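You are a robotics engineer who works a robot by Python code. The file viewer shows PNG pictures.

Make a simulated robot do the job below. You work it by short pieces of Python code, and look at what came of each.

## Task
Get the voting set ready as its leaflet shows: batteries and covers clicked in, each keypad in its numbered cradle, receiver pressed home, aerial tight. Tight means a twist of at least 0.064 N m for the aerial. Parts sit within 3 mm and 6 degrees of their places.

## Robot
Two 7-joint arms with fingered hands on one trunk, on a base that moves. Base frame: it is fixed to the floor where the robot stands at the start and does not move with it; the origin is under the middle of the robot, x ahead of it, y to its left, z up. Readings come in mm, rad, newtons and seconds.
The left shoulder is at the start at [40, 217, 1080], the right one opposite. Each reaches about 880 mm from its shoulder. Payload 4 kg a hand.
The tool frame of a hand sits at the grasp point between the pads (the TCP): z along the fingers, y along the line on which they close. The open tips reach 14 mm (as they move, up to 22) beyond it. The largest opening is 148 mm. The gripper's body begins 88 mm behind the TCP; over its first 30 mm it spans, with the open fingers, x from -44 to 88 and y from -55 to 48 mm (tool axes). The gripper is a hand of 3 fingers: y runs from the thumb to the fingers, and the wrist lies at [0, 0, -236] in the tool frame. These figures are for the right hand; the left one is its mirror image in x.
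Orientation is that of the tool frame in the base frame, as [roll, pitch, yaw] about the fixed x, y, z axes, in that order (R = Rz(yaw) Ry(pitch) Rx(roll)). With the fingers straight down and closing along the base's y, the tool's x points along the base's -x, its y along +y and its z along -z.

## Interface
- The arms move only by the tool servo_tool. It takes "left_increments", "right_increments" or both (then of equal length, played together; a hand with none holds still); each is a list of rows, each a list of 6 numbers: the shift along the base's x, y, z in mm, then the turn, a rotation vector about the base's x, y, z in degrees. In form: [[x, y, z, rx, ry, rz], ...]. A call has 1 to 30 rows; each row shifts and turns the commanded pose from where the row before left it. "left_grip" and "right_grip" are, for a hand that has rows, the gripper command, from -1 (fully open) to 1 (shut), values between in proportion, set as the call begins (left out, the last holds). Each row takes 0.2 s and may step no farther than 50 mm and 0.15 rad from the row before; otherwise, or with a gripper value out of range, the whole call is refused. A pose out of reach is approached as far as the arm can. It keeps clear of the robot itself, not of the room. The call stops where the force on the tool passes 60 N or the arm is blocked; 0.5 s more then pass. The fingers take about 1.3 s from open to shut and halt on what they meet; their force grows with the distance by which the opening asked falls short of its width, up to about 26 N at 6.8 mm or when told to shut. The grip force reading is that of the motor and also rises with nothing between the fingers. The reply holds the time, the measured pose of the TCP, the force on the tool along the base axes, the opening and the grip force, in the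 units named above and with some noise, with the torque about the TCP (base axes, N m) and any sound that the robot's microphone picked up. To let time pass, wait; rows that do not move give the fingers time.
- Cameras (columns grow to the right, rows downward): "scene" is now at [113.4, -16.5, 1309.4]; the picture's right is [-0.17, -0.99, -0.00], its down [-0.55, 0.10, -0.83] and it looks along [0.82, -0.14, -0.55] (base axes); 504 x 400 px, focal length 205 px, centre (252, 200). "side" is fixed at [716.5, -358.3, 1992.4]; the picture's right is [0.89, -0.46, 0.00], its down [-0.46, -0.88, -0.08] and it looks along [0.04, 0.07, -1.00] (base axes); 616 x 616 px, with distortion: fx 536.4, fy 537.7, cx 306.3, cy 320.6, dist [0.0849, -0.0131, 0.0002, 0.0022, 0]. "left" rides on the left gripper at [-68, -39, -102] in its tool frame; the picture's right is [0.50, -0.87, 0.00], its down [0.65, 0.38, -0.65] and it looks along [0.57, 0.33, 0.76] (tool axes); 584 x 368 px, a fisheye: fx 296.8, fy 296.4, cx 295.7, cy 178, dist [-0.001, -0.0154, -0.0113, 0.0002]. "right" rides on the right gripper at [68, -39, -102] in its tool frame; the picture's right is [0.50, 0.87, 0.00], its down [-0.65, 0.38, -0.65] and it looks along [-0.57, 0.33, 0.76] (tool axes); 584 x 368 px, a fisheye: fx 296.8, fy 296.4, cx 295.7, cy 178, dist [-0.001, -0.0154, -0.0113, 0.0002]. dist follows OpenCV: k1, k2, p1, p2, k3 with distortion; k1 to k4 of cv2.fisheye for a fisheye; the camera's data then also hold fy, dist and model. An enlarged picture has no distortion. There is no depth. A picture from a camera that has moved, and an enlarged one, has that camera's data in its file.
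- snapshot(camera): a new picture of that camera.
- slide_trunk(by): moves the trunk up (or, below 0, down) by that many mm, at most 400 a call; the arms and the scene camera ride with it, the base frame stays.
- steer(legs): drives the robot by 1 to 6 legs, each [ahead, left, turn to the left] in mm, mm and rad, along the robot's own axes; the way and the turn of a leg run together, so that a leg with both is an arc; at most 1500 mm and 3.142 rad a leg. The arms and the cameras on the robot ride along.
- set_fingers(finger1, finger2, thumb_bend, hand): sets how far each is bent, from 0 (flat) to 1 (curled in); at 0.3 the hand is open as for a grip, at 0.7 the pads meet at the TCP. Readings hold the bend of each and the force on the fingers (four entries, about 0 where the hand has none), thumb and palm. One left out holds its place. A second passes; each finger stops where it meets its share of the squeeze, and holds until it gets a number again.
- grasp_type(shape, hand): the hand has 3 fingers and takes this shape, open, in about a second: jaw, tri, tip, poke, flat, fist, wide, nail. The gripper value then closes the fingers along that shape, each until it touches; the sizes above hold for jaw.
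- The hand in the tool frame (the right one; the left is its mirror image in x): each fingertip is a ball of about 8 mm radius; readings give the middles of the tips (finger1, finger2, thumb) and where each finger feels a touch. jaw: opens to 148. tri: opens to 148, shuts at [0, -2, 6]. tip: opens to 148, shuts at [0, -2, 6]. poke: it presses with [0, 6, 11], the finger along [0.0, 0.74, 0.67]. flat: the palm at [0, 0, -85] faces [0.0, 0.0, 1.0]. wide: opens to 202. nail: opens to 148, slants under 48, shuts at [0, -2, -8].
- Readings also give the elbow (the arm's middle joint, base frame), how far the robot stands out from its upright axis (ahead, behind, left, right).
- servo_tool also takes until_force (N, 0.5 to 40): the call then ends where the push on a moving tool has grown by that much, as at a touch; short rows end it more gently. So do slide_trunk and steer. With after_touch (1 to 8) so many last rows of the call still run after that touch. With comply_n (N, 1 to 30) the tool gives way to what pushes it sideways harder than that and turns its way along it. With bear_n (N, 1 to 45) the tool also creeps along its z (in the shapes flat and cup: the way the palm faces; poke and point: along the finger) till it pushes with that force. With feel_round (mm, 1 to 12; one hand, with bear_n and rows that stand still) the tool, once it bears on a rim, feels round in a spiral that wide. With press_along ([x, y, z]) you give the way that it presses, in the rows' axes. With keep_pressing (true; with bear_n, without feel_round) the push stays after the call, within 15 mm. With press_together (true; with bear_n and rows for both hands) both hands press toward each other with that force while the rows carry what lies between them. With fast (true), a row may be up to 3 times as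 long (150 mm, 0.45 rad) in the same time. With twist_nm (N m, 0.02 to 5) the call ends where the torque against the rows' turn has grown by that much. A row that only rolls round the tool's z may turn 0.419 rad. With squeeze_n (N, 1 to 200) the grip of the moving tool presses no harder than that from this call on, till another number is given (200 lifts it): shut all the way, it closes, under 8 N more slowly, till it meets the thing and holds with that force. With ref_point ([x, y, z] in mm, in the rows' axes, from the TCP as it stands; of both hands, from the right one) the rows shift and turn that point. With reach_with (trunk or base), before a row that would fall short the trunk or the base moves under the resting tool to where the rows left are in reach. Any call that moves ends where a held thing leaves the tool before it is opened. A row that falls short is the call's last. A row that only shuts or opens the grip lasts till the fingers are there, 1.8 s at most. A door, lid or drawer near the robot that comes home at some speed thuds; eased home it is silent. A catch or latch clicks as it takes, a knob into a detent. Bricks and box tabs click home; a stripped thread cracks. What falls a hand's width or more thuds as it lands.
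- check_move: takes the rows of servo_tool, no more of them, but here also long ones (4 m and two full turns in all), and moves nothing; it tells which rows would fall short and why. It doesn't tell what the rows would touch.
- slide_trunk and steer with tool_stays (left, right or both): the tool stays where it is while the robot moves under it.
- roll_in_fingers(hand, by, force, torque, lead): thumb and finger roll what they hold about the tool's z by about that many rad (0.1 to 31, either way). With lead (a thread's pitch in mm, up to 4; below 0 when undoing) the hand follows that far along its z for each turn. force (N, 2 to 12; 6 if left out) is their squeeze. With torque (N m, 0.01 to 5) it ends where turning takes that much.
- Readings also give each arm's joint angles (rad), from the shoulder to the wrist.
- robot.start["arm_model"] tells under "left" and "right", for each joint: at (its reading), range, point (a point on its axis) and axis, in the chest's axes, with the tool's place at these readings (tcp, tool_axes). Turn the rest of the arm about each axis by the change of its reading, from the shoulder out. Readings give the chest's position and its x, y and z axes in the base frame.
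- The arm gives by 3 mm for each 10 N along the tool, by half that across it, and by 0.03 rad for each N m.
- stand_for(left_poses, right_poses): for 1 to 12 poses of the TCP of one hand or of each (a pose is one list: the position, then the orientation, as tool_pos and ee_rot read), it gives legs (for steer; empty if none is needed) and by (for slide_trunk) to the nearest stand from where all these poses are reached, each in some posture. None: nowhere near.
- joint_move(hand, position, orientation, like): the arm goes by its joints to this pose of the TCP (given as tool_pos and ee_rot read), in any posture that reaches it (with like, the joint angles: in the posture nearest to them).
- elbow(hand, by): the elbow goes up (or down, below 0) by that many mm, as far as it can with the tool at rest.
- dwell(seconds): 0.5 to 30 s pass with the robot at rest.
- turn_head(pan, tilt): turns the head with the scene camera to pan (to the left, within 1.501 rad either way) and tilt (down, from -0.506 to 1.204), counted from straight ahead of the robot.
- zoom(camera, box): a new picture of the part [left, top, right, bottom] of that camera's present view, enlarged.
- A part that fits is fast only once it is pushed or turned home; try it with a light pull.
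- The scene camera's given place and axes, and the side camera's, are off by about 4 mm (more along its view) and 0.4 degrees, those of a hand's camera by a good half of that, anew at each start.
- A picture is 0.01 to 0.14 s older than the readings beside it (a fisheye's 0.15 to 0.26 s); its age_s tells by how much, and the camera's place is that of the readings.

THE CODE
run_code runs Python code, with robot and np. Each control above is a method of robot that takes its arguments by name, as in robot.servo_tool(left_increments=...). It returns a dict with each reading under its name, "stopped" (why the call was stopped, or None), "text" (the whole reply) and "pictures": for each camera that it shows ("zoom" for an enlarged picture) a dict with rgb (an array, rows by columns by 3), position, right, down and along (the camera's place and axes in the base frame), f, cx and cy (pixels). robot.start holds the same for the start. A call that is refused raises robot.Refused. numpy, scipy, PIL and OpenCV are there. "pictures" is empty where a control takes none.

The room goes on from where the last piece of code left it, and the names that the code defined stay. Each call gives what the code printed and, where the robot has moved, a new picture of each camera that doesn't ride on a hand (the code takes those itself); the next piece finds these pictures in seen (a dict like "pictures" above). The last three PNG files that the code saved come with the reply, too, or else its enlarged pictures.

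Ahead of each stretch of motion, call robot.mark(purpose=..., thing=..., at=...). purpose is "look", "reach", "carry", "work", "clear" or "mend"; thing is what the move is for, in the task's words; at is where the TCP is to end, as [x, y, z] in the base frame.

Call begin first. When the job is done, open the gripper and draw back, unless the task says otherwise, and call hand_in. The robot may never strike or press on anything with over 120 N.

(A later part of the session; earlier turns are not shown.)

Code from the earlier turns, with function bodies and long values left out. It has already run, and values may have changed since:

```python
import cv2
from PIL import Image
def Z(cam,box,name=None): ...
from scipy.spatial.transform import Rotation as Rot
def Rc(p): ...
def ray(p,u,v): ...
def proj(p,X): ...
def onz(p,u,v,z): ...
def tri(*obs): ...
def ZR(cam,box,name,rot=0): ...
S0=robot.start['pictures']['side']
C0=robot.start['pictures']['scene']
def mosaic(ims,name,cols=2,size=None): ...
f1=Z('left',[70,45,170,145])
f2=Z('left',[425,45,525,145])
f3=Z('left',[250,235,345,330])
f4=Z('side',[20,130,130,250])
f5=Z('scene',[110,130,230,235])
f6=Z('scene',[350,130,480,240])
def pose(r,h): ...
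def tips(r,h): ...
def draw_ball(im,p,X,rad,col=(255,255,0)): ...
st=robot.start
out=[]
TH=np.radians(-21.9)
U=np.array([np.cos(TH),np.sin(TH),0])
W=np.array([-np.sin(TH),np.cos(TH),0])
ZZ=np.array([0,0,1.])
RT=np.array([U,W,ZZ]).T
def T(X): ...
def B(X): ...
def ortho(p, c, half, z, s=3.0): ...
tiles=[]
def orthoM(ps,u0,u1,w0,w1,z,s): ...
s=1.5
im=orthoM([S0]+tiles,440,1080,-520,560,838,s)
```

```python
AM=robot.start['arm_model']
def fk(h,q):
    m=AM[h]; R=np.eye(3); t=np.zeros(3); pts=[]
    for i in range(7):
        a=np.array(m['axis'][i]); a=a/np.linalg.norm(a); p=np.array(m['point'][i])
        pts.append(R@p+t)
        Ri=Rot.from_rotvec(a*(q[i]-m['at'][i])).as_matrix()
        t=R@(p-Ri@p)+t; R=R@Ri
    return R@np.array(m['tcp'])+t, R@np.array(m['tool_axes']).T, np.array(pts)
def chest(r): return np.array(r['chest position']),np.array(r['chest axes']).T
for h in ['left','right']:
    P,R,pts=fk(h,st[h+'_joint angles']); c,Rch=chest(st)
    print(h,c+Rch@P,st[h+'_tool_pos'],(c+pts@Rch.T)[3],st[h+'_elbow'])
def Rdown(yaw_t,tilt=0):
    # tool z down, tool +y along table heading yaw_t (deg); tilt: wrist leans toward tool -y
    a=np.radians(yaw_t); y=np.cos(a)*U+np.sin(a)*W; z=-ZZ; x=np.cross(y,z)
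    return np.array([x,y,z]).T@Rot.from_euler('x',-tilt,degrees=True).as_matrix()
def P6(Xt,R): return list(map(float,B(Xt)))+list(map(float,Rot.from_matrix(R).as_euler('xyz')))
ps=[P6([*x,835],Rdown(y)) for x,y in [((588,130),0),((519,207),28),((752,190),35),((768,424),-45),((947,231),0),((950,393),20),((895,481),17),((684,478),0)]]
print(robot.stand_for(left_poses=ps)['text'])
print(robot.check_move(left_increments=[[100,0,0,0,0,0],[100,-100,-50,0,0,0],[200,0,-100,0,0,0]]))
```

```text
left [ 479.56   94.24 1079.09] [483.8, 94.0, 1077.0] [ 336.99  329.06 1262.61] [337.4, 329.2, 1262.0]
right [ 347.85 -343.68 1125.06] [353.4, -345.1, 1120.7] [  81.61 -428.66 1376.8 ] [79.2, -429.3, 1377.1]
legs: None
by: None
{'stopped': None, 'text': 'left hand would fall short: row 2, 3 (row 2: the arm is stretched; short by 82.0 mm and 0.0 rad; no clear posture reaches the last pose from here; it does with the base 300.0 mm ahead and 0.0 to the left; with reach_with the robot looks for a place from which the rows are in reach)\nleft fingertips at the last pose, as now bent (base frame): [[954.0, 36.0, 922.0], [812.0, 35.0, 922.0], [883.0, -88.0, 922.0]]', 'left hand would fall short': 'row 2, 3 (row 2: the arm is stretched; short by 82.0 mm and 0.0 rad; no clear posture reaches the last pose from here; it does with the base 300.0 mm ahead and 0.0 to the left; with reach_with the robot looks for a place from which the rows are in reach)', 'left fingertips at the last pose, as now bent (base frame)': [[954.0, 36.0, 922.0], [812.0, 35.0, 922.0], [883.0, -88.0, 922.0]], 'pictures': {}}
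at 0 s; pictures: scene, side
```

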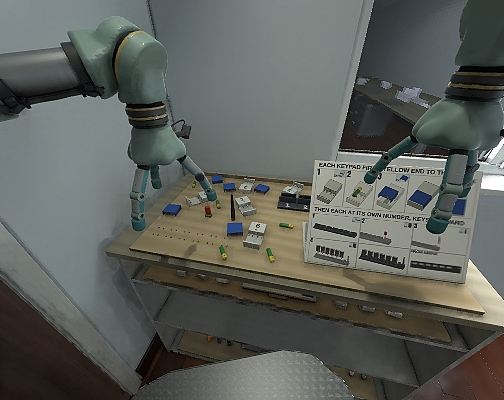

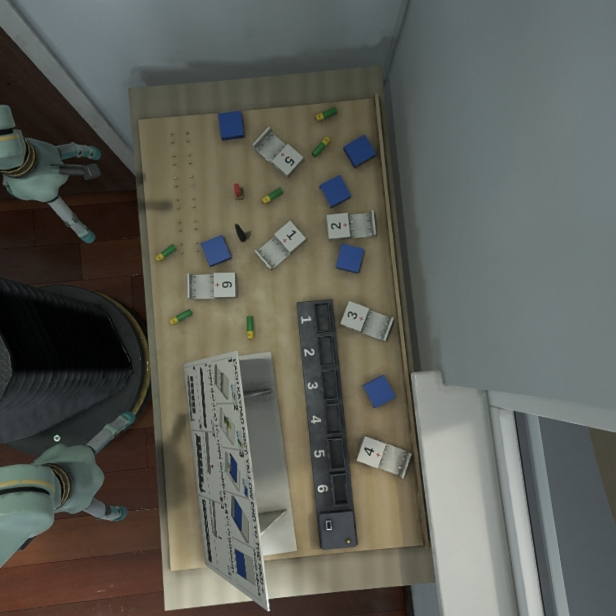

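```python
a=Z('scene',[195,170,279,237]); b=Z('scene',[150,185,234,252]); c=Z('scene',[190,340,380,400]); d=Z('scene',[300,60,400,200])
e=Z('side',[0,270,170,470]); f=Z('side',[350,350,450,450])
mosaic([a,b,c,d],'a.png'); mosaic([e,f],'b.png')
g=Z('scene',[360,170,440,225]); h_=Z('side',[310,125,390,205]); i_=Z('side',[315,205,395,285])
mosaic([h_,i_],'c.png')
```

```text
at 0 s; pictures: a.png, b.png, c.png
```

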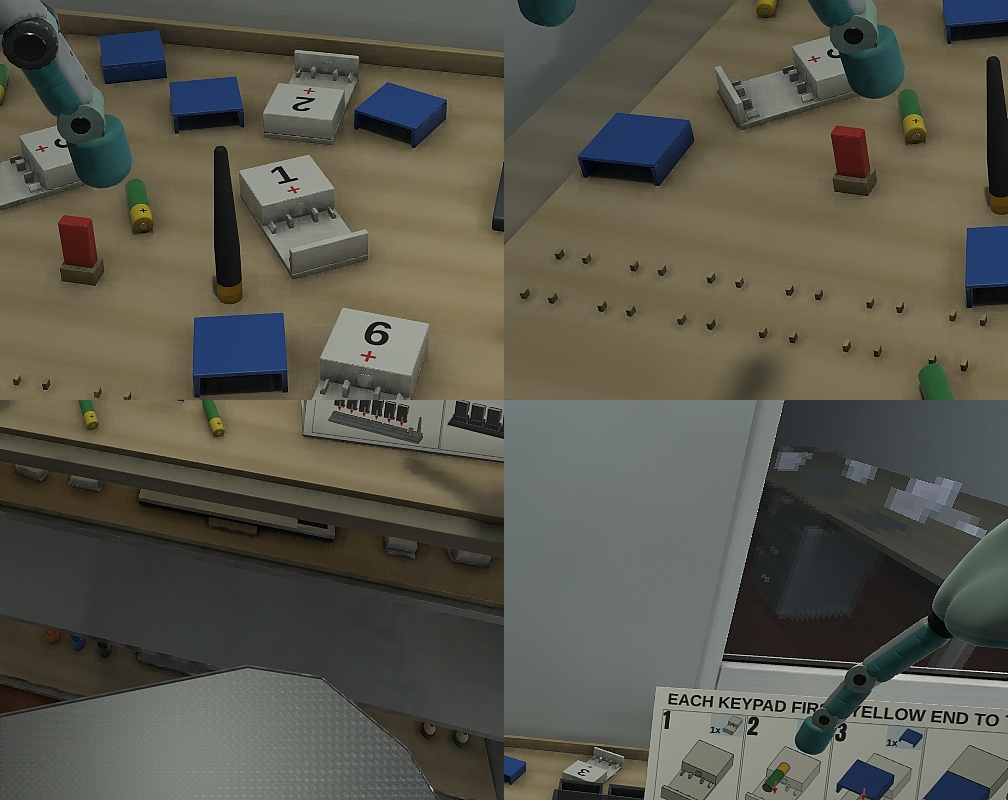

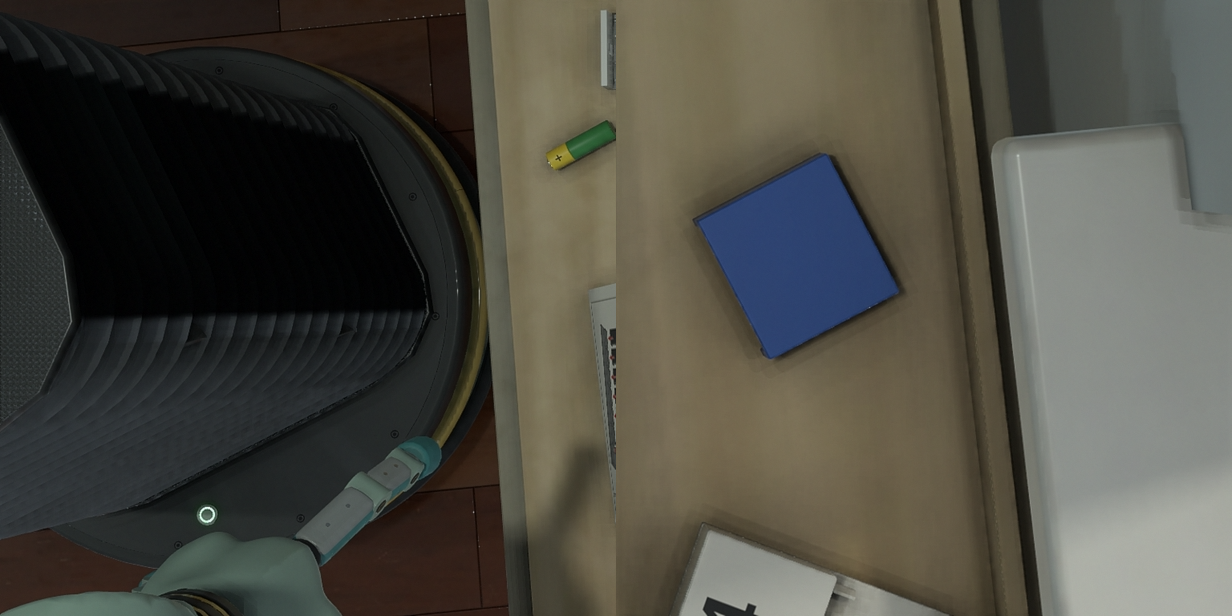

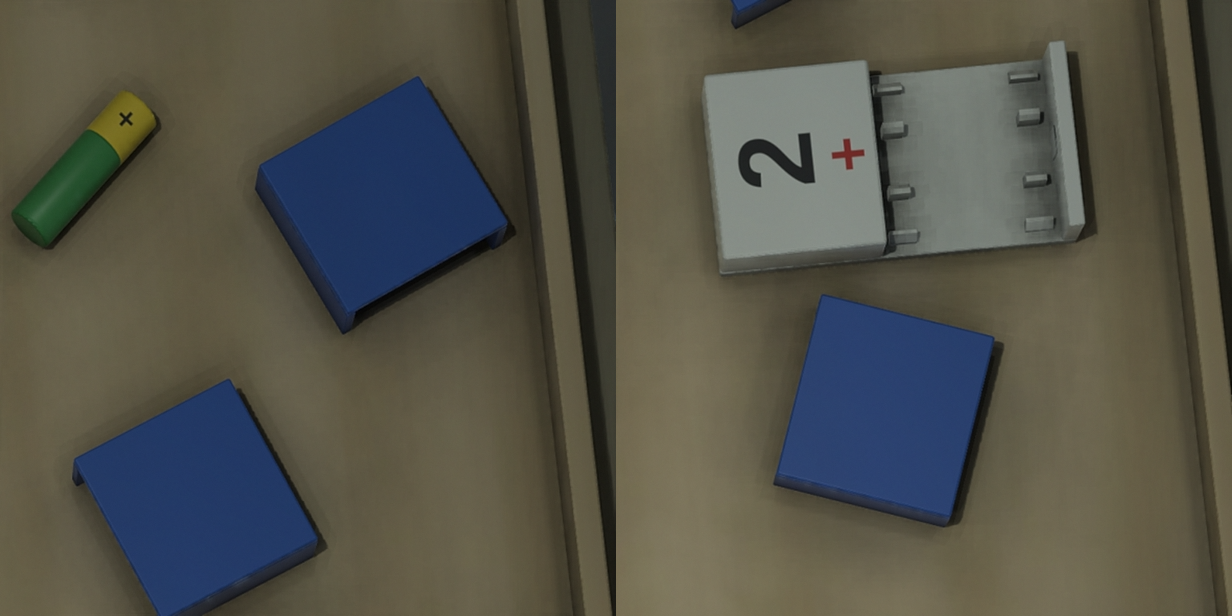

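```python
X,e_=tri((e,75,317),(c,322,679-400)); print('trunk corner',X,e_)
X,e_=tri((e,65,261),(c,248,667-400)); print('trunk corner',X,e_)
sa=Z('side',[200,90,400,290])
X,e_=tri((sa,112,411),(a,220,148)); print('aerial top',T(X),e_)
X,e_=tri((sa,134,458),(a,230,297)); print('aerial foot',T(X),e_)
X,e_=tri((sa,112,300),(a,77,219)); print('receiver top',T(X),e_)
# window reveal edge (vertical line): azimuth intersection
def vline(o1,o2):
    (p1,d1),(p2,d2)=ray(*o1),ray(*o2); t=np.linalg.solve(np.array([d1[:2],-d2[:2]]).T,(p2-p1)[:2]); return T(p1+t[0]*d1)
print('reveal',vline((S0,600,411),(d,755-504,420-400)), vline((S0,600,411),(d,706-504,660-400)))
print('corner',vline((S0,408,5),(C0,160,60)))
for z in (850,880,900,920): print(z,'sill front',T(onz(f,992-616,150,z)),'wall',T(onz(f,1185-616,180,z)))
for z in (830,840): print('rail',T(onz(f,945-616,150,z)),T(onz(f,968-616,150,z)))
lt=Z('side',[220,540,300,616]); 
Image.fromarray(Z('scene',[440,150,504,210])['rgb']).save('a.png')
```

```text
trunk corner [ 221.06 -118.68  961.98] [3.05, 3.05]
trunk corner [231.77 -82.88 962.5 ] [0.6, 0.6]
aerial top [685.94 225.52 930.83] [3.64, 3.64]
aerial foot [686.43 223.16 818.86] [1.28, 1.28]
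receiver top [685.89 322.12 865.82] [3.54, 3.54]
reveal [1135.63 -148.61 1340.23] [1228.55 -171.6  1160.51]
corner [1069.33  634.07  942.78]
850 sill front [1016.18 -103.05  850.  ] wall [1080.59 -119.44  850.  ]
880 sill front [1010.46 -102.05  880.  ] wall [1073.18 -118.02  880.  ]
900 sill front [1006.65 -101.39  900.  ] wall [1068.24 -117.07  900.  ]
920 sill front [1002.83 -100.73  920.  ] wall [1063.3  -116.12  920.  ]
rail [1003.73 -102.15  830.  ] [1011.69 -102.91  830.  ]
rail [1001.97 -101.84  840.  ] [1009.85 -102.59  840.  ]
at 0 s; pictures: a.png
```

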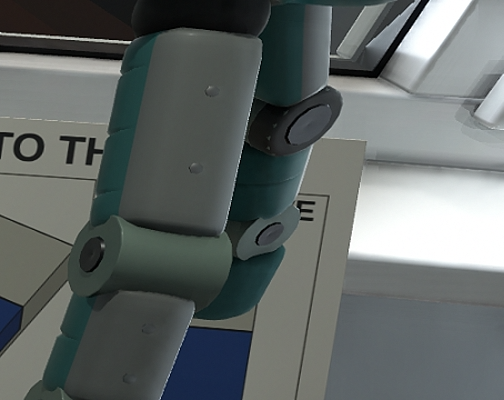

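```python
def Rlean(yaw,tilt):
    a=np.radians(yaw); t=np.radians(tilt); l=np.cos(a)*U+np.sin(a)*W
    z=-ZZ*np.cos(t)-l*np.sin(t); y=l*np.cos(t)-ZZ*np.sin(t); return np.array([np.cross(y,z),y,z]).T
def jac(h,q):
    m=AM[h]; R=np.eye(3); t=np.zeros(3); ps=[]; ax=[]
    for i in range(7):
        a=np.array(m['axis'][i]); a=a/np.linalg.norm(a); p=np.array(m['point'][i])
        ps.append(R@p+t); ax.append(R@a)
        Ri=Rot.from_rotvec(a*(q[i]-m['at'][i])).as_matrix(); t=R@(p-Ri@p)+t; R=R@Ri
    P=R@np.array(m['tcp'])+t; Rt=R@np.array(m['tool_axes']).T
    J=np.array([np.r_[np.cross(a,P-p)/300,a] for a,p in zip(ax,ps)]).T
    return P,Rt,J,np.array(ps)
def stand(u,w,hd,z):
    a=np.radians(hd)+TH; return B([u,w,z]),Rot.from_euler('z',a).as_matrix()
def iksim(h,q,ch,P,R,n=12):
    c,Rch=ch; Pg=Rch.T@(P-c); Rg=Rch.T@R; q=np.array(q,float); lim=np.array(AM[h]['range'])
    P0,R0,_,_=jac(h,q); rv=Rot.from_matrix(Rg@R0.T).as_rotvec()
    for s in list(np.linspace(0,1,n+1)[1:])+[1]*3:
        Ps=P0+(Pg-P0)*s; Rs=Rot.from_rotvec(rv*s).as_matrix()@R0
        for it in range(4):
            Pc,Rcu,J,pts=jac(h,q); e=np.r_[(Ps-Pc)/300,Rot.from_matrix(Rs@Rcu.T).as_rotvec()]
            wt=np.clip(np.minimum(q-lim[:,0],lim[:,1]-q)/0.4,0.02,1)
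            Jw=J*wt; q=np.clip(q+wt*(Jw.T@np.linalg.solve(Jw@Jw.T+1e-3*np.eye(6),e)),lim[:,0],lim[:,1])
    Pc,Rcu,J,pts=jac(h,q); pts=c+pts@Rch.T
    return q,np.linalg.norm(Pc-Pg),np.degrees(Rot.from_matrix(Rg@Rcu.T).magnitude()),T(pts)
def segdist(a,b,c,d):
    s=np.linspace(0,1,40)[:,None]; A=a+(b-a)*s; Cc=c+(d-c)*s
    return np.min(np.linalg.norm(A[:,None]-Cc[None],axis=2))
LT0=np.array([684,-30,1081.]); LT1=np.array([698,-440,1081.])
def runsim(seq,ch,q,h='left'):
    for n,x,yaw,tilt in seq:
        R=Rlean(yaw,tilt); P=B(x)-R@np.array([0,12,10])
        q,ep,er,pts=iksim(h,q,ch,P,R)
        print(n,q,'err %.0f %.0f'%(ep,er),'elb',pts[3].round(),'wr',pts[5].round(),'d %.0f'%np.linalg.norm(pts[5]-pts[1]),'leaf %.0f %.0f'%(segdist(pts[3],pts[5],LT0,LT1),segdist(pts[1],pts[3],LT0,LT1)))
    return q
q=st['left_joint angles']
chB=stand(155,-100,-55,1290)
q=runsim([('h',(685,60,1000),87,25),('bC',(685,29,828),87,25),('k6',(588,130,833),178,25),('bB',(540,66,828),205,25),('up',(700,80,1000),180,25),('up2',(900,50,950),170,25),('k4',(961,-278,833),155,25),('up2',(900,50,950),170,25),('bA',(519,207,828),208,25),('k3',(958,9,833),155,25)],chB,q)
chA=stand(155,120,-55,1230)
q=runsim([('bD',(760,312,828),204,25),('k2',(947,231,833),180,25),('bE',(876,410,828),223,25),('k1',(752,190,833),215,25),('bF',(895,481,828),197,25),('k5',(768,424,833),135,25),('cC',(962,393,833),114,25),('cB',(684,478,833),182,25),('cA',(627,203,833),197,25)],chA,q)
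```

```text
h [ 1.81  2.28 -1.84  2.11 -1.87  1.52 -1.3 ] err 0 0 elb [ 478.  335. 1231.] wr [ 690.  153. 1228.] d 377 leaf 235 372
bC [ 2.17  2.28 -2.51  1.9  -2.06  1.19 -1.26] err 0 0 elb [ 494.  300. 1143.] wr [ 690.  122. 1056.] d 429 leaf 154 343
k6 [ 1.79  2.57 -2.49  2.31 -2.86  1.06  0.76] err 17 7 elb [ 367.  350. 1201.] wr [ 529.  161. 1074.] d 324 leaf 246 390
bB [ 1.71  2.54 -2.57  2.51 -2.86  1.05  1.36] err 37 25 elb [ 372.  355. 1224.] wr [ 487.  132. 1101.] d 269 leaf 256 391
up [ 0.39  2.17 -1.36  2.49 -2.86  0.85  1.87] err 0 0 elb [ 577.  231. 1461.] wr [ 607.   80. 1228.] d 274 leaf 199 382
up2 [-0.56  2.12 -0.72  1.7  -2.86  0.08  2.4 ] err 0 0 elb [ 681.   89. 1425.] wr [ 808.   66. 1178.] d 474 leaf 185 330
k4 [-1.15  2.53 -0.1   1.38 -2.85  0.01  2.72] err 122 9 elb [ 691. -114. 1385.] wr [ 837. -204. 1165.] d 538 leaf 169 291
up2 [-0.56  2.12 -0.72  1.7  -2.85  0.08  2.39] err 0 0 elb [ 681.   90. 1425.] wr [ 808.   66. 1178.] d 474 leaf 185 330
bA [ 1.57  2.57 -2.51  2.29 -2.86  1.01  1.34] err 30 12 elb [ 359.  361. 1266.] wr [ 499.  206. 1081.] d 331 leaf 299 392
k3 [ 2.97  2.3  -2.57  1.34 -2.73  1.4  -0.43] err 36 3 elb [ 577.  169. 1057.] wr [ 841.   80. 1063.] d 545 leaf 156 223
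bD [ 1.75  1.93 -2.34  2.14 -2.86  1.43  1.48] err 0 0 elb [ 581.  500. 1190.] wr [ 675.  274. 1056.] d 371 leaf 305 437
k2 [ 2.95  2.2  -2.57  1.48 -2.86  1.61  0.07] err 27 6 elb [ 596.  401. 1027.] wr [ 843.  277. 1071.] d 518 leaf 346 400
bE [ 2.36  2.08 -2.42  1.55 -2.86  1.64  0.94] err 0 0 elb [ 568.  482. 1100.] wr [ 808.  347. 1056.] d 504 leaf 397 433
k1 [ 1.87  1.42 -2.57  2.13 -2.71  1.55  2.05] err 0 0 elb [ 690.  361. 1227.] wr [ 676.  137. 1061.] d 373 leaf 168 386
bF [ 2.55  2.29 -2.1   1.36 -2.86  1.56  0.01] err 0 0 elb [ 528.  473. 1037.] wr [ 806.  454. 1056.] d 541 leaf 492 433
k5 [ 2.4   2.57 -1.89  1.7  -2.52  1.78 -1.2 ] err 0 0 elb [ 428.  498. 1010.] wr [ 702.  490. 1061.] d 475 leaf 520 438
cC [ 2.97  1.95 -2.57  0.58 -2.14  1.59 -1.83] err 11 2 elb [ 639.  410. 1109.] wr [ 907.  475. 1063.] d 634 leaf 443 400
cB [ 1.57  2.52 -2.19  2.06 -2.5   0.83  0.66] err 0 0 elb [ 380.  580. 1211.] wr [ 591.  475. 1061.] d 391 leaf 514 438
cA [ 1.78  1.43 -2.57  2.47 -2.86  1.68  2.01] err 16 8 elb [ 689.  363. 1220.] wr [ 578.  151. 1076.] d 280 leaf 209 385
at 0 s; pictures: none, as the robot has not moved
```

```python
def unit(v): v=np.array(v,float); return v/np.linalg.norm(v)
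def rotm(a,t): 
    K=np.array([[0,-a[2],a[1]],[a[2],0,-a[0]],[-a[1],a[0],0]]); return np.eye(3)+np.sin(t)*K+(1-np.cos(t))*K@K
def pk1(a,p,q):
    pp=p-a*(a@p); qq=q-a*(a@q); return np.arctan2(a@np.cross(pp,qq),pp@qq)
def dec3(a1,a2,a3,R):
    p=a3; q=R@a3; d=a1@a2
    al=(d*(a2@p)-a1@q)/(d*d-1); be=(d*(a1@q)-a2@p)/(d*d-1); n=np.cross(a1,a2)
    g2=(1-al*al-be*be-2*al*be*d)/(n@n)
    if g2<0: return []
    out=[]
    for g in (np.sqrt(g2),-np.sqrt(g2)):
        c=al*a1+be*a2+g*n; t2=pk1(a2,p,c); t1=pk1(a1,c,q)
        R3=(rotm(a1,t1)@rotm(a2,t2)).T@R; v=unit(np.cross(a3,[0.3,0.7,0.2])); out.append(np.array([t1,t2,pk1(a3,v,R3@v)]))
    return out
def wrap(x): return (x+np.pi)%(2*np.pi)-np.pi
def ikall(h,ch,P,R,sw):
    m=AM[h]; ax=[unit(a) for a in m['axis']]; pt=np.array(m['point']); at=np.array(m['at']); lim=np.array(m['range'])
    c,Rch=ch; Pg=Rch.T@(P-c); Rg=Rch.T@R; R0=np.array(m['tool_axes']).T
    S=pt[1]; E=pt[3]; Wr=pt[5]; wt=R0.T@(Wr-np.array(m['tcp'])); Wg=Pg+Rg@wt; d=np.linalg.norm(Wg-S)
    q4=np.linspace(lim[3,0],lim[3,1],200); ds=np.array([np.linalg.norm(E+rotm(ax[3],x-at[3])@(Wr-E)-S) for x in q4]) if h not in _DS else _DS[h]
    _DS[h]=ds; i0=np.argmax(ds)
    if d>ds[i0] or d<ds[-1]: return []
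    x=np.interp(-d,-ds[i0:],q4[i0:]); R4=rotm(ax[3],x-at[3]); W1=E+R4@(Wr-E)
    def fr(n,e): e=unit(e-n*(n@e)); return np.array([n,e,np.cross(n,e)]).T
    n=unit(Wg-S); e=rotm(n,np.radians(sw))@unit(ZZ-n*n[2])
    Rs=fr(n,e)@fr(unit(W1-S),E-S).T; out=[]
    for s in dec3(ax[0],ax[1],ax[2],Rs):
        for w in dec3(ax[4],ax[5],ax[6],(Rs@R4).T@Rg@R0.T):
            q=wrap(at+np.r_[s,x-at[3],w]); mg=np.minimum(q-lim[:,0],lim[:,1]-q); mg[3]=9
            out.append((q,mg.min(),c+Rch@(S+Rs@(E-S)),c+Rch@Wg))
    return out
_DS={}
SW=list(range(-120,121,15))
def table(seq,ch,h='left'):
    print(' '*14+''.join('%4d'%s for s in SW))
    for n,x,yaw,tilt in seq:
        R=Rlean(yaw,tilt); P=B(x)-R@np.array([0,12,10]); rows={}
        for s in SW:
            for q,mg,E,Wg in ikall(h,ch,P,R,s):
                rows.setdefault((int(q[1]>np.pi/2),int(q[5]>0)),{})[s]=(q,mg)
        for k in sorted(rows):
            if any(v[1]>0 for v in rows[k].values()):
                print('%-6s %s '%(n,k)+''.join(('%4d'%np.degrees(rows[k][s][0][6]) if s in rows[k] and rows[k][s][1]>0.08 else '   .') for s in SW))
R=Rlean(87,25); print([ (s,T(ikall('left',chB,B([685,29,828]),R,s)[0][2]).round()) for s in (-60,0,60)])
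table([('bC',(685,29,828),87,25),('k6',(588,130,833),178,25),('bB',(540,66,828),205,25),('k4',(961,-278,833),155,25),('bA',(519,207,828),208,25),('k3',(958,9,833),155,25)],chB)
table([('bD',(760,312,828),204,25),('k2',(947,231,833),180,25),('bE',(876,410,828),223,25),('k1',(752,190,833),215,25),('bF',(895,481,828),197,25),('k5',(768,424,833),135,25),('cC',(962,393,833),114,25),('cB',(684,478,833),182,25),('cA',(627,203,833),197,25)],chA)
```

```text
[(-60, array([ 558.,  292., 1225.])), (0, array([ 693.,  130., 1321.])), (60, array([ 706.,  -81., 1225.]))]
              -120-105 -90 -75 -60 -45 -30 -15   0  15  30  45  60  75  90 105 120
bC     (0, 0)  151 148 145   .   .   .   .   1 -10   .   .   5  15  27  43  65   .
bC     (0, 1)  -93 -82 -73   .   .   .   .   . 156   .   . 143 141 138 134 127   .
bC     (1, 0)    . 148   .   .   . 131  99   1 -10   .   .   .   .   .   .   .   .
bC     (1, 1)    . -82   .   .   . -60 -84   . 156   .   .   .   .   .   .   .   .
k6     (0, 0)    .-124   .   .   .   .   .   .   .   4   .   .   .   .   .   . 135
k6     (0, 1)    .   .   .   .   .   .   .   .   . 138   .   .   .   .   .   .-158
k6     (1, 0)    .   .   .   .   .   .   .   .   .   4   .   .   .   .   .   .   .
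k6     (1, 1)    .   .   .   .   .   .   .   .   . 138   .   .   .   .   .   .   .
k4     (0, 0) -135-132-130-129-130-134   .   .   .   .   . 149 150 153 158 165   .
k4     (0, 1)    5  12  19  24  27  28   .   .   .   .   . -48 -51 -52 -51 -49 -46
bA     (1, 0)    .   .   .   .   .   .   .   .   .   .  30   .   .   .   .   .   .
bA     (1, 1)    .   .   .   .   .   .   .   .   .   . 155   .   .   .   .   .   .
k3     (0, 0) -157-154-152-151-152-156   .   .   .   .   .  94 102 111 120 130 141
k3     (0, 1)  -18  -9  -1   5  10  11   .   .   .   .   .-110-108-106-103 -99 -93
              -120-105 -90 -75 -60 -45 -30 -15   0  15  30  45  60  75  90 105 120
bD     (0, 0)  -70 -63 -57   .   .   .   .  -5  15  39  64  85 104 121 137 153   .
bD     (0, 1)    .   .   .   .   .   .   .   .   .   .-139-122-109 -99 -91 -84 -78
bD     (1, 0)  -70 -63 -57 -50 -43 -33 -21  -5  15  39   .   .   .   .   .   .   .
bD     (1, 1)    .   .   .   .   .   .   .   .   .   .   .   .   .   .   .   .   .
k2     (0, 0) -113-109-105-102 -99   .   .   .   .   . 102 112 121 131 142 153 166
k2     (0, 1)    .  23  34  44  54   .   .   .   .   . -90 -87 -84 -81 -78 -74 -70
k2     (1, 0)    .   .   .   .   . -96 -93 -89   .   .   .   .   .   .   .   .   .
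k2     (1, 1)    .   .   .   .   .  64  73  84   .   .   .   .   .   .   .   .   .
bE     (0, 0)  -76 -71 -67   .   .   .   . -49 -39  37 116 133 144 155 165   .   .
bE     (0, 1)    .   .  60   .   .   .   . 116 133   . -70 -60 -55 -52 -49 -46 -43
bE     (1, 0)  -76 -71 -67 -64 -60 -57 -54 -49 -39  37   .   .   .   .   .   .   .
bE     (1, 1)    .   .  60  72  83  94 105 116 133   .   .   .   .   .   .   .   .
k1     (0, 0)  -19 -18 -16 -13   .   .   .   .   .   .   . 113 136   .   .   .   .
k1     (0, 1)   38   .   .   .   .   .   .   .   .   .   . -84 -67   .   .   .   .
k1     (1, 0)    .   .   .   .   .  -6   0   9   .   .   .   .   .   .   .   .   .
k1     (1, 1)    .   .   .   .   . 131 146 163   .   .   .   .   .   .   .   .   .
bF     (0, 0) -126-122-119   .   .   .   .   . 101  94 100 107 116 126 136 147 159
bF     (0, 1)    .  13  24   .   .   .   .   . -81 -94 -94 -93 -91 -89 -86 -82 -78
bF     (1, 0) -126-122-119-116-114-113-113-121 101  94   .   .   .   .   .   .   .
bF     (1, 1)    .  13  24  33  42  50  56  54 -81 -94   .   .   .   .   .   .   .
k5     (0, 0)    .   .   .   .   .   .   .   .   .  35  39  45  54  65  80  98 124
k5     (0, 1)  -64 -55   .   .   .   .   .   .   .   .   .   .   .   .   .   .   .
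k5     (1, 0)    .   .   . 164 157 142   .  52  36  35  39   .   .   .   .   .   .
k5     (1, 1)    . -55 -47 -42 -41 -49 -84-137-158   .   .   .   .   .   .   .   .
cB     (0, 0) -138-134   .   .   .   .   .   .   .   .  38  53  67  82  99 118 140
cB     (0, 1)    .  -2   .   .   .   .   .   .   .   .   .-166-162-159-156-153-150
cB     (1, 0)    .   .   .   .   . -97 -68 -30   0  21  38   .   .   .   .   .   .
cB     (1, 1)    .   .   .   .   .  66   . 136 162   .   .   .   .   .   .   .   .
at 0 s; pictures: none, as the robot has not moved
```

```python
def brot(a,t):
    a=np.broadcast_to(a,t.shape+(3,)); K=np.zeros(t.shape+(3,3))
    K[...,0,1]=-a[...,2];K[...,0,2]=a[...,1];K[...,1,0]=a[...,2];K[...,1,2]=-a[...,0];K[...,2,0]=-a[...,1];K[...,2,1]=a[...,0]
    return np.eye(3)+np.sin(t)[...,None,None]*K+(1-np.cos(t))[...,None,None]*(K@K)
def bdot(a,b): return (a*b).sum(-1)
def bun(v): return v/np.linalg.norm(v,axis=-1,keepdims=True)
def bpk1(a,p,q):
    pp=p-a*bdot(p,a)[...,None]; qq=q-a*bdot(q,a)[...,None]; return np.arctan2(bdot(np.cross(pp,qq),a),bdot(pp,qq))
def bdec3(a1,a2,a3,R,sg):
    q=R@a3; d=a1@a2; al=(d*(a2@a3)-q@a1)/(d*d-1); be=(d*(q@a1)-a2@a3)/(d*d-1); n=np.cross(a1,a2)
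    g2=(1-al*al-be*be-2*al*be*d)/(n@n); ok=g2>0; g=sg*np.sqrt(np.maximum(g2,0))
    c=al[...,None]*a1+be[...,None]*a2+g[...,None]*n; t2=bpk1(a2,a3+0*c,c); t1=bpk1(a1,c,q)
    R3=np.swapaxes(brot(a1,t1)@brot(a2,t2),-1,-2)@R; v=unit(np.cross(a3,[0.3,0.7,0.2]))
    return np.stack([t1,t2,bpk1(a3,v+0*c,R3@v)],-1),ok
def bik(h,stands,P,R,sws):
    # stands Nx4 (u,w,hd,z) -> q[N,S,branch(2),7], margin, elbow/wrist (table frame); shoulder branch j2<pi/2
    m=AM[h]; ax=[unit(a) for a in m['axis']]; pt=np.array(m['point']); at=np.array(m['at']); lim=np.array(m['range'])
    stands=np.atleast_2d(np.array(stands,float)); c=B(stands[:,[0,1,3]]); Rch=brot(ZZ,np.radians(stands[:,2])+TH); RcT=np.swapaxes(Rch,1,2)
    Pg=np.einsum('nij,nj->ni',RcT,P-c); Rg=RcT@R; R0=np.array(m['tool_axes']).T
    S=pt[1];E=pt[3];Wr=pt[5]; wt=R0.T@(Wr-np.array(m['tcp'])); Wg=Pg+Rg@wt; d=np.linalg.norm(Wg-S,axis=1)
    q4=np.linspace(lim[3,0],lim[3,1],200); ds=np.linalg.norm(E+brot(ax[3],q4-at[3])@(Wr-E)-S,axis=1); i0=np.argmax(ds)
    x=np.interp(-d,-ds[i0:],q4[i0:]); R4=brot(ax[3],x-at[3]); W1=E+R4@(Wr-E)
    def fr(n,e): e=bun(e-n*bdot(n,e)[...,None]); n=n+0*e; return np.stack([n,e,np.cross(n,e)],-1)
    n=bun(Wg-S); e0=bun(ZZ-n*n[:,2:3]); sw=np.radians(np.array(sws,float))*(1 if h=='left' else -1)
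    e=e0[:,None]*np.cos(sw)[None,:,None]+np.cross(n,e0)[:,None]*np.sin(sw)[None,:,None]
    Rs=fr(n[:,None],e)@np.swapaxes(fr(bun(W1-S),E-S+0*W1),1,2)[:,None]
    s1,_=bdec3(ax[0],ax[1],ax[2],Rs,1); s2,_=bdec3(ax[0],ax[1],ax[2],Rs,-1); s1=wrap(s1+at[:3]); s2=wrap(s2+at[:3])
    s=np.where((np.abs(s1[...,1:2])<np.pi/2),s1,s2)
    Rw=np.swapaxes(Rs@R4[:,None],-1,-2)@(Rg@R0.T)[:,None]
    w1,ok=bdec3(ax[4],ax[5],ax[6],Rw,1); w2,_=bdec3(ax[4],ax[5],ax[6],Rw,-1); w1=wrap(w1+at[4:]); w2=wrap(w2+at[4:])
    sel=w1[...,1:2]<0; ws=[np.where(sel,w1,w2),np.where(sel,w2,w1)]
    q=np.stack([np.concatenate([s,(x[:,None]+0*s[...,0])[...,None],w],-1) for w in ws],2)
    mg=np.minimum(q-lim[:,0],lim[:,1]-q); mg[...,3]=np.minimum((ds[i0]-d)/60,(d-ds[-1])/100)[:,None,None]; mg[...,1]=np.minimum(mg[...,1],np.pi/2-q[...,1])
    mg=np.where(ok[...,None],mg.min(-1),-1)
    Ew=T(c[:,None]+np.einsum('nij,nsj->nsi',Rch,S+Rs@(E-S))); Ww=T(c+np.einsum('nij,nj->ni',Rch,Wg)); Sw=T(c+Rch@S)
    return q,mg,Ew,Ww,Sw
def leafclear(E,Wr,S):
    s=np.linspace(0,1,12); A=np.concatenate([E[...,None,:]+(Wr[:,None]-E)[...,None,:]*s[:,None],E[...,None,:]+(S[:,None]-E)[...,None,:]*s[:,None]],-2)
    dw=np.maximum(np.maximum(A[...,1]+30,-440-A[...,1]),0); ul=684+np.clip(-30-A[...,1],0,410)*0.034
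    # leaflet section: segment from foot (ul-145,820) to top (ul,1081)
    pu=A[...,0]-ul; pz=A[...,2]-1081; t=np.clip((pu*-145+pz*-261)/(145**2+261**2),0,1)
    return np.sqrt(dw**2+(pu+145*t)**2+(pz+261*t)**2).min(-1)
SWS=list(range(-110,1,10))
def score(h,stands,pl,sws=SWS):
    out=[]
    for x,yaw,tilt in pl:
        R=Rlean(yaw,tilt); P=B(x)-R@np.array([0,12,10]); q,mg,E,Wr,S=bik(h,stands,P,R,sws)
        cl=np.minimum(np.minimum((leafclear(E,Wr,S)-60)/150,(630-70-E[...,1])/150),(E[...,2]-990)/150)
        out.append((np.minimum(mg,cl[...,None]),q))
    return out
def show(h,sd,named,sws=SWS):
    print(sd,' '*3+''.join('%5d'%s for s in sws))
    for (n,*p),(mg,q) in zip(named,score(h,[sd],[p[1:] for p in named],sws)):
        for b in (0,1): print('%-5s %4d b%d          '%(n,p[1],b)+''.join(('%5d'%np.degrees(q[0,i,b,6]) if mg[0,i,b]>0.1 else '    .') for i in range(len(sws))))
G=np.array([(u,w,hd,z) for u in (0,50,100,155) for w in range(-500,251,50) for hd in (0,-15,-25,-35,-45) for z in (1080,1140,1200,1260,1320)],float)
def best(h,named,G=G,k=4):
    sc=score(h,G,[p[1:] for p in named]); cnt=np.stack([(m>0.15).sum(1) for m,q in sc],0)
    for b in (0,1):
        v=cnt[...,b].min(0)+0.05*cnt[...,b].mean(0); o=np.argsort(-v)[:k]; print(' b',b,[(G[i].astype(int).tolist(),round(v[i],2)) for i in o])
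Pz=dict(bA=(519,207,828),bB=(540,66,828),bC=(685,29,828),bD=(760,312,828),bE=(876,410,828),bF=(895,481,828),k6=(588,130,833),k1=(752,190,833),k5=(768,424,833),k2=(947,231,833),k3=(958,9,833),k4=(961,-278,833),cA=(627,203,833),cB=(684,478,833),cC=(962,393,833),cD=(900,309,833),cE=(917,158,833),cF=(949,-133,833))
def N_(t,*a): return [(n,Pz[n],y,t) for n,y in a]
for nm in [N_(20,('bC',87),('k6',178)),N_(20,('bB',205),('k4',155)),N_(20,('cF',202),('k4',155)),N_(20,('bA',208),('k3',155)),N_(20,('cE',160),('k3',155)),N_(20,('bD',204),('k2',180),('bE',223),('k1',215),('bF',197),('cD',203)),N_(20,('bD',24),('k5',135)),N_(20,('bF',197),('k5',315)),N_(20,('cC',114),('k2',180)),N_(20,('cB',182),('k5',135))]:
    print([n[0] for n in nm]); best('left',nm)
```

```text
['bC', 'k6']
 b 0 [([0, 0, -45, 1320], np.float64(7.38)), ([50, -50, -25, 1320], np.float64(7.35)), ([155, -100, -25, 1320], np.float64(7.35)), ([155, -100, -15, 1320], np.float64(7.35))]
 b 1 [([155, 150, 0, 1080], np.float64(7.38)), ([155, -400, 0, 1320], np.float64(7.38)), ([155, -350, 0, 1320], np.float64(7.38)), ([155, 250, -15, 1080], np.float64(7.38))]
['bB', 'k4']
 b 0 [([155, -250, -45, 1320], np.float64(2.17)), ([155, -300, -45, 1320], np.float64(2.15)), ([155, -300, -35, 1260], np.float64(2.12)), ([155, -350, -45, 1320], np.float64(2.12))]
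 b 1 [([155, -500, -45, 1320], np.float64(1.15)), ([155, -450, -45, 1320], np.float64(1.12)), ([155, -500, -35, 1260], np.float64(1.08)), ([155, -450, -45, 1260], np.float64(1.08))]
['cF', 'k4']
 b 0 [([155, -250, -45, 1320], np.float64(5.25)), ([155, -300, -45, 1320], np.float64(4.22)), ([155, -350, -45, 1320], np.float64(3.18)), ([155, -150, -45, 1260], np.float64(3.15))]
 b 1 [([155, -300, -45, 1320], np.float64(5.25)), ([155, -250, -45, 1320], np.float64(5.25)), ([155, -400, -45, 1320], np.float64(4.22)), ([155, -350, -45, 1320], np.float64(4.22))]
['bA', 'k3']
 b 0 [([155, 0, -45, 1320], np.float64(8.45)), ([155, 50, -45, 1320], np.float64(8.43)), ([155, -50, -45, 1320], np.float64(5.3)), ([155, -150, -35, 1260], np.float64(3.15))]
 b 1 [([155, 0, -45, 1320], np.float64(8.4)), ([155, 50, -45, 1320], np.float64(6.35)), ([155, -50, -45, 1320], np.float64(2.25)), ([155, -150, -35, 1260], np.float64(1.2))]
['cE', 'k3']
 b 0 [([155, 50, -45, 1320], np.float64(8.4)), ([155, 0, -45, 1320], np.float64(8.4)), ([155, 150, -45, 1260], np.float64(7.38)), ([155, 50, -35, 1260], np.float64(7.38))]
 b 1 [([155, -200, -45, 1320], np.float64(9.48)), ([155, -250, -35, 1260], np.float64(8.43)), ([155, -150, -45, 1320], np.float64(8.43)), ([155, 50, -45, 1320], np.float64(8.4))]
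['bD', 'k2', 'bE', 'k1', 'bF', 'cD']
 b 0 [([155, 50, -35, 1320], np.float64(7.38)), ([155, 150, -45, 1320], np.float64(7.38)), ([155, 150, -35, 1320], np.float64(7.38)), ([155, 100, -35, 1320], np.float64(7.38))]
 b 1 [([155, 100, -15, 1140], np.float64(4.29)), ([155, 50, -15, 1140], np.float64(4.28)), ([155, 100, -15, 1080], np.float64(4.28)), ([155, 0, -15, 1080], np.float64(4.28))]
['bD', 'k5']
 b 0 [([155, 50, -25, 1320], np.float64(7.38)), ([155, -50, -35, 1320], np.float64(7.35)), ([155, 0, -25, 1320], np.float64(7.35)), ([100, 50, -45, 1320], np.float64(7.35))]
 b 1 [([155, -100, -15, 1140], np.float64(6.3)), ([155, -150, -35, 1200], np.float64(5.28)), ([155, -100, -15, 1080], np.float64(5.25)), ([100, -50, -35, 1200], np.float64(4.22))]
['bF', 'k5']
 b 0 [([100, 200, -45, 1320], np.float64(8.43)), ([100, 200, -35, 1320], np.float64(8.43)), ([100, 150, -45, 1320], np.float64(8.43)), ([155, 100, -25, 1320], np.float64(8.4))]
 b 1 [([100, 200, -45, 1320], np.float64(7.4)), ([100, 200, -35, 1320], np.float64(7.4)), ([50, 250, -45, 1260], np.float64(7.38)), ([100, 250, -45, 1320], np.float64(7.38))]
['cC', 'k2']
 b 0 [([155, 250, -45, 1260], np.float64(6.32)), ([155, 250, -45, 1200], np.float64(6.32)), ([155, 250, -35, 1140], np.float64(6.32)), ([155, 200, -45, 1140], np.float64(6.3))]
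 b 1 [([155, 250, -35, 1140], np.float64(7.35)), ([155, 250, -45, 1260], np.float64(6.35)), ([155, 200, -35, 1140], np.float64(6.32)), ([155, 250, -45, 1200], np.float64(6.32))]
['cB', 'k5']
 b 0 [([155, 0, -15, 1320], np.float64(7.35)), ([155, 0, 0, 1260], np.float64(7.35)), ([155, -50, -15, 1320], np.float64(6.35)), ([155, 0, -25, 1320], np.float64(6.32))]
 b 1 [([155, -50, -15, 1320], np.float64(8.4)), ([155, 0, -15, 1320], np.float64(7.38)), ([155, 0, 0, 1260], np.float64(7.35)), ([155, -50, -25, 1320], np.float64(6.38))]
at 0 s; pictures: none, as the robot has not moved
```

```python
import time
GR=np.array([(u,w,hd,z) for u in (50,100,155) for w in range(-400,301,50) for hd in (0,15,25,35,45,55) for z in (1140,1200,1260,1320)],float)
for nm in [N_(20,('bB',205),('k4',155),('cF',202)),N_(20,('bA',208),('k3',155),('cE',160)),N_(20,('bB',205),('k4',155),('cF',202),('bA',208),('k3',155),('cE',160)),N_(20,('bC',87),('k6',178))]:
    print('R',[n[0] for n in nm]); best('right',nm,GR)
SW2=list(range(-110,41,10))
show('left',(155,0,-40,1320),N_(20,('bC',87),('k6',178),('bA',208),('k3',155),('cE',160),('cA',197),('bB',205)),SW2)
show('left',(155,150,-40,1300),N_(20,('bD',204),('k2',180),('bE',223),('k1',215),('bF',197),('k5',315),('k5',135),('cD',203),('cC',114),('cB',182),('cB',2)),SW2)
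```

```text
R ['bB', 'k4', 'cF']
 b 0 [([155, -300, 55, 1320], np.float64(5.28)), ([155, -200, 45, 1320], np.float64(5.27)), ([155, -250, 55, 1320], np.float64(4.23)), ([155, -150, 45, 1320], np.float64(4.23))]
 b 1 [([155, -300, 55, 1320], np.float64(4.23)), ([155, -300, 55, 1260], np.float64(3.18)), ([155, -350, 55, 1260], np.float64(3.18)), ([155, -250, 55, 1260], np.float64(3.17))]
R ['bA', 'k3', 'cE']
 b 0 [([155, 300, 45, 1320], np.float64(8.42)), ([155, 250, 45, 1320], np.float64(6.33)), ([155, 200, 35, 1320], np.float64(5.32)), ([155, 200, 45, 1320], np.float64(5.27))]
 b 1 [([155, 200, 55, 1320], np.float64(5.25)), ([155, 300, 45, 1320], np.float64(4.32)), ([155, 250, 45, 1320], np.float64(3.23)), ([155, -50, 55, 1200], np.float64(2.13))]
R ['bB', 'k4', 'cF', 'bA', 'k3', 'cE']
 b 0 [([155, 0, 55, 1320], np.float64(2.22)), ([155, 0, 45, 1260], np.float64(1.13)), ([155, -50, 55, 1260], np.float64(1.12)), ([155, 300, 45, 1320], np.float64(0.22))]
 b 1 [([155, 50, 55, 1320], np.float64(0.21)), ([155, 0, 55, 1320], np.float64(0.19)), ([155, 150, 55, 1320], np.float64(0.18)), ([155, -300, 55, 1320], np.float64(0.17))]
R ['bC', 'k6']
 b 0 [([50, 150, 0, 1140], np.float64(7.38)), ([100, 100, 0, 1200], np.float64(7.38)), ([100, 50, 0, 1200], np.float64(7.38)), ([50, 0, 15, 1140], np.float64(7.38))]
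 b 1 [([100, 50, 0, 1140], np.float64(5.28)), ([50, 300, 0, 1260], np.float64(5.28)), ([100, 100, 0, 1200], np.float64(5.28)), ([50, 300, 0, 1140], np.float64(5.28))]
(155, 0, -40, 1320)     -110 -100  -90  -80  -70  -60  -50  -40  -30  -20  -10    0   10   20   30   40
bC      87 b0              .    .    .    .    .    .    .    .    .    .    .    .    .    .    .    .
bC      87 b1            -57  -50  -42  -35  -28  -21  -12    .    .    .    .    .    .    .    .    .
k6     178 b0            -76  -68  -61  -53  -45  -36  -27  -18    .    .    .    .    .    .    .    .
k6     178 b1              .    .    .    .    .    .    .    .    .    .    .    .    .    .    .    .
bA     208 b0            -57  -48  -39  -30  -22  -13   -4    4   13    .    .    .    .    .    .    .
bA     208 b1             46   56   67   78   89  100  111    .    .    .    .    .    .    .    .    .
k3     155 b0           -157 -156 -156 -157 -158 -160 -163    .    .    .    .    .    .    .    .    .
k3     155 b1            -11   -8   -6   -4   -3   -3   -4   -7    .    .    .    .    .    .    .    .
cE     160 b0           -150 -148 -147 -147 -147 -148 -151 -156    .    .    .    .    .    .    .    .
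cE     160 b1             -9   -3    1    5    9   11   12   11    .    .    .    .    .    .    .    .
cA     197 b0            -72  -65  -58  -51  -44  -37  -28  -20    .    .    .    .    .    .    .    .
cA     197 b1              .    .    .    .    .    .    .    .    .    .    .    .    .    .    .    .
bB     205 b0             -2    3    8   13   18   23    .    .    .    .    .    .    .    .    .    .
bB     205 b1             75   88    .    .    .    .    .    .    .    .    .    .    .    .    .    .
(155, 150, -40, 1300)     -110 -100  -90  -80  -70  -60  -50  -40  -30  -20  -10    0   10   20   30   40
bD     204 b0            -64  -60  -56  -52  -48  -43  -38    .    .    .    .    .    .    .    .    .
bD     204 b1              .    .    .    .   88   98  108    .    .    .    .    .    .    .    .    .
k2     180 b0           -119 -117 -116 -115 -115 -115 -117 -120    .    .    .    .    .    .    .    .
k2     180 b1             18   23   28   32   36   39   40   41    .    .    .    .    .    .    .    .
bE     223 b0            -74  -72  -69  -68  -66  -65  -65    .    .    .    .    .    .    .    .    .
bE     223 b1              .    .   63   70   76   81   86    .    .    .    .    .    .    .    .    .
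k1     215 b0            -30  -28  -25  -23  -21  -20  -18    .    .    .    .    .    .    .    .    .
k1     215 b1              .    .    .   99  108  116  124    .    .    .    .    .    .    .    .    .
bF     197 b0           -122 -119 -118 -116 -116 -115 -116 -118    .    .    .    .    .    .    .    .
bF     197 b1             14   20   26   31   36   40   43   45    .    .    .    .    .    .    .    .
k5     315 b0             31   29   27   25   22   19   15    .    .    .    .    .    .    .    .    .
k5     315 b1              .    .  134  141  146  149  152    .    .    .    .    .    .    .    .    .
k5     135 b0              .    .    .    .    .    .    .    .    .    .    .    .    .    .    .    .
k5     135 b1              .    .    .    .    .    .    .    .    .    .    .    .    .    .    .    .
cD     203 b0            -87  -85  -83  -81  -79  -78  -78    .    .    .    .    .    .    .    .    .
cD     203 b1              .   46   53   59   65   71   76    .    .    .    .    .    .    .    .    .
cC     114 b0              .    .    .    .    .    .    .    .    .    .    .    .    .    .    .    .
cC     114 b1              .    .    .    .    .    .    .    .    .    .    .    .    .    .    .    .
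cB     182 b0              .    .    .    .    .    .    .    .    .    .    .    .    .    .    .    .
cB     182 b1              .    .    .    .    .    .    .    .    .    .    .    .    .    .    .    .
cB       2 b0              .    .    .    .    .    .    .    .    .    .    .    .    .    .    .    .
cB       2 b1              .    .    .    .    .    .    .    .    .    .    .    .    .    .    .    .
at 0 s; pictures: none, as the robot has not moved
```

```python
SW2=list(range(-120,-19,10))
L1=N_(20,('bC',87),('k6',178),('k6',358),('bA',208),('bA',28),('bB',205),('bB',25),('cA',197),('cA',17))
show('left',(60,0,0,1140),L1,SW2)
L2=N_(20,('bD',204),('bD',24),('k2',180),('bE',223),('k1',215),('bF',197),('k5',315),('k5',135),('cD',203),('cC',114),('cB',182),('cB',2),('cE',160),('k3',155),('cA',197),('k6',178),('bA',208))
show('left',(155,130,-28,1150),L2,SW2)
```

```text
(60, 0, 0, 1140)     -120 -110 -100  -90  -80  -70  -60  -50  -40  -30  -20
bC      87 b0            155  153  151  148  144  140  135    .    .    .    .
bC      87 b1            -89  -85  -83  -81  -80  -81  -83  -86  -90    .    .
k6     178 b0              .  -74  -75  -75  -75  -75  -75  -75    .    .    .
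k6     178 b1              .    .   37   46   54   62   69   75    .    .    .
k6     358 b0            112  101   93   86   80   74   68    .    .    .    .
k6     358 b1              .    .    .    .    .    .    .    .    .    .    .
bA     208 b0              .    .  -31  -33  -34  -35  -35  -34    .    .    .
bA     208 b1              .    .    .   71   81   90   99  107    .    .    .
bA      28 b0              .  127  119  112  105   98   90   82    .    .    .
bA      28 b1              . -148 -141 -136 -133 -133 -133 -136    .    .    .
bB     205 b0              .  -19  -23  -26  -28  -29  -31  -32  -33    .    .
bB     205 b1              .    .    .   77   86   94  102  108  113    .    .
bB      25 b0              .  129  122  116  110  103   96   88    .    .    .
bB      25 b1              . -138 -132 -128 -126 -126 -127 -130 -135    .    .
cA     197 b0              .  -67  -67  -68  -68  -69  -70  -71    .    .    .
cA     197 b1              .    .   42   51   59   66   72   77    .    .    .
cA      17 b0            106   99   93   88   82   77    .    .    .    .    .
cA      17 b1              .    .    .    .    .    .    .    .    .    .    .
(155, 130, -28, 1150)     -120 -110 -100  -90  -80  -70  -60  -50  -40  -30  -20
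bD     204 b0              .  -50  -51  -51  -51  -51    .    .    .    .    .
bD     204 b1              .    .    .   62   71   79    .    .    .    .    .
bD      24 b0            124  114  107  100   94   87   80    .    .    .    .
bD      24 b1              . -165 -158 -153 -150 -149 -149    .    .    .    .
k2     180 b0           -114 -113 -113 -113 -114 -116 -118 -121    .    .    .
k2     180 b1              .   10   15   20   23   26   28   29    .    .    .
bE     223 b0            -66  -66  -65  -66  -66  -67  -69    .    .    .    .
bE     223 b1              .    .   47   54   61   66   70    .    .    .    .
k1     215 b0              .  -16  -19  -22  -24  -26  -28    .    .    .    .
k1     215 b1              .    .    .   80   89   97  104    .    .    .    .
bF     197 b0           -113 -112 -112 -112 -113 -114 -116    .    .    .    .
bF     197 b1              .    9   15   21   26   29   32    .    .    .    .
k5     315 b0              .    .   47   39   33   27   22    .    .    .    .
k5     315 b1              .    .    .  125  132  138  141    .    .    .    .
k5     135 b0              .    .    .    .    .    .    .    .    .    .    .
k5     135 b1              .    .    .    .    .    .    .    .    .    .    .
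cD     203 b0            -82  -81  -80  -80  -81  -82  -84    .    .    .    .
cD     203 b1              .    .   38   44   50   55   59    .    .    .    .
cC     114 b0              .    .    .    .    .    .    .    .    .    .    .
cC     114 b1              .    .    .    .    .    .    .    .    .    .    .
cB     182 b0              .    .    .    .    .    .    .    .    .    .    .
cB     182 b1              .    .    .    .    .    .    .    .    .    .    .
cB       2 b0              .    .    .    .    .    .    .    .    .    .    .
cB       2 b1              .    .    .    .    .    .    .    .    .    .    .
cE     160 b0           -125 -125 -125 -125 -126 -128 -131 -135    .    .    .
cE     160 b1             -6    0    5    9   13   16   18   18    .    .    .
k3     155 b0              .    .    .    .    .    .    .    .    .    .    .
k3     155 b1              .    .    .    .    .    .    .    .    .    .    .
cA     197 b0              .    .   -8  -12  -14  -15  -14    .    .    .    .
cA     197 b1              .    .    .    .   93  103  113    .    .    .    .
k6     178 b0              .    .  -14  -18  -19  -19  -18  -17    .    .    .
k6     178 b1              .    .    .    .   89  100  110  119    .    .    .
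bA     208 b0              .    .    .    .    .    .    .    .    .    .    .
bA     208 b1              .    .    .    .    .    .    .    .    .    .    .
at 0 s; pictures: none, as the robot has not moved
```

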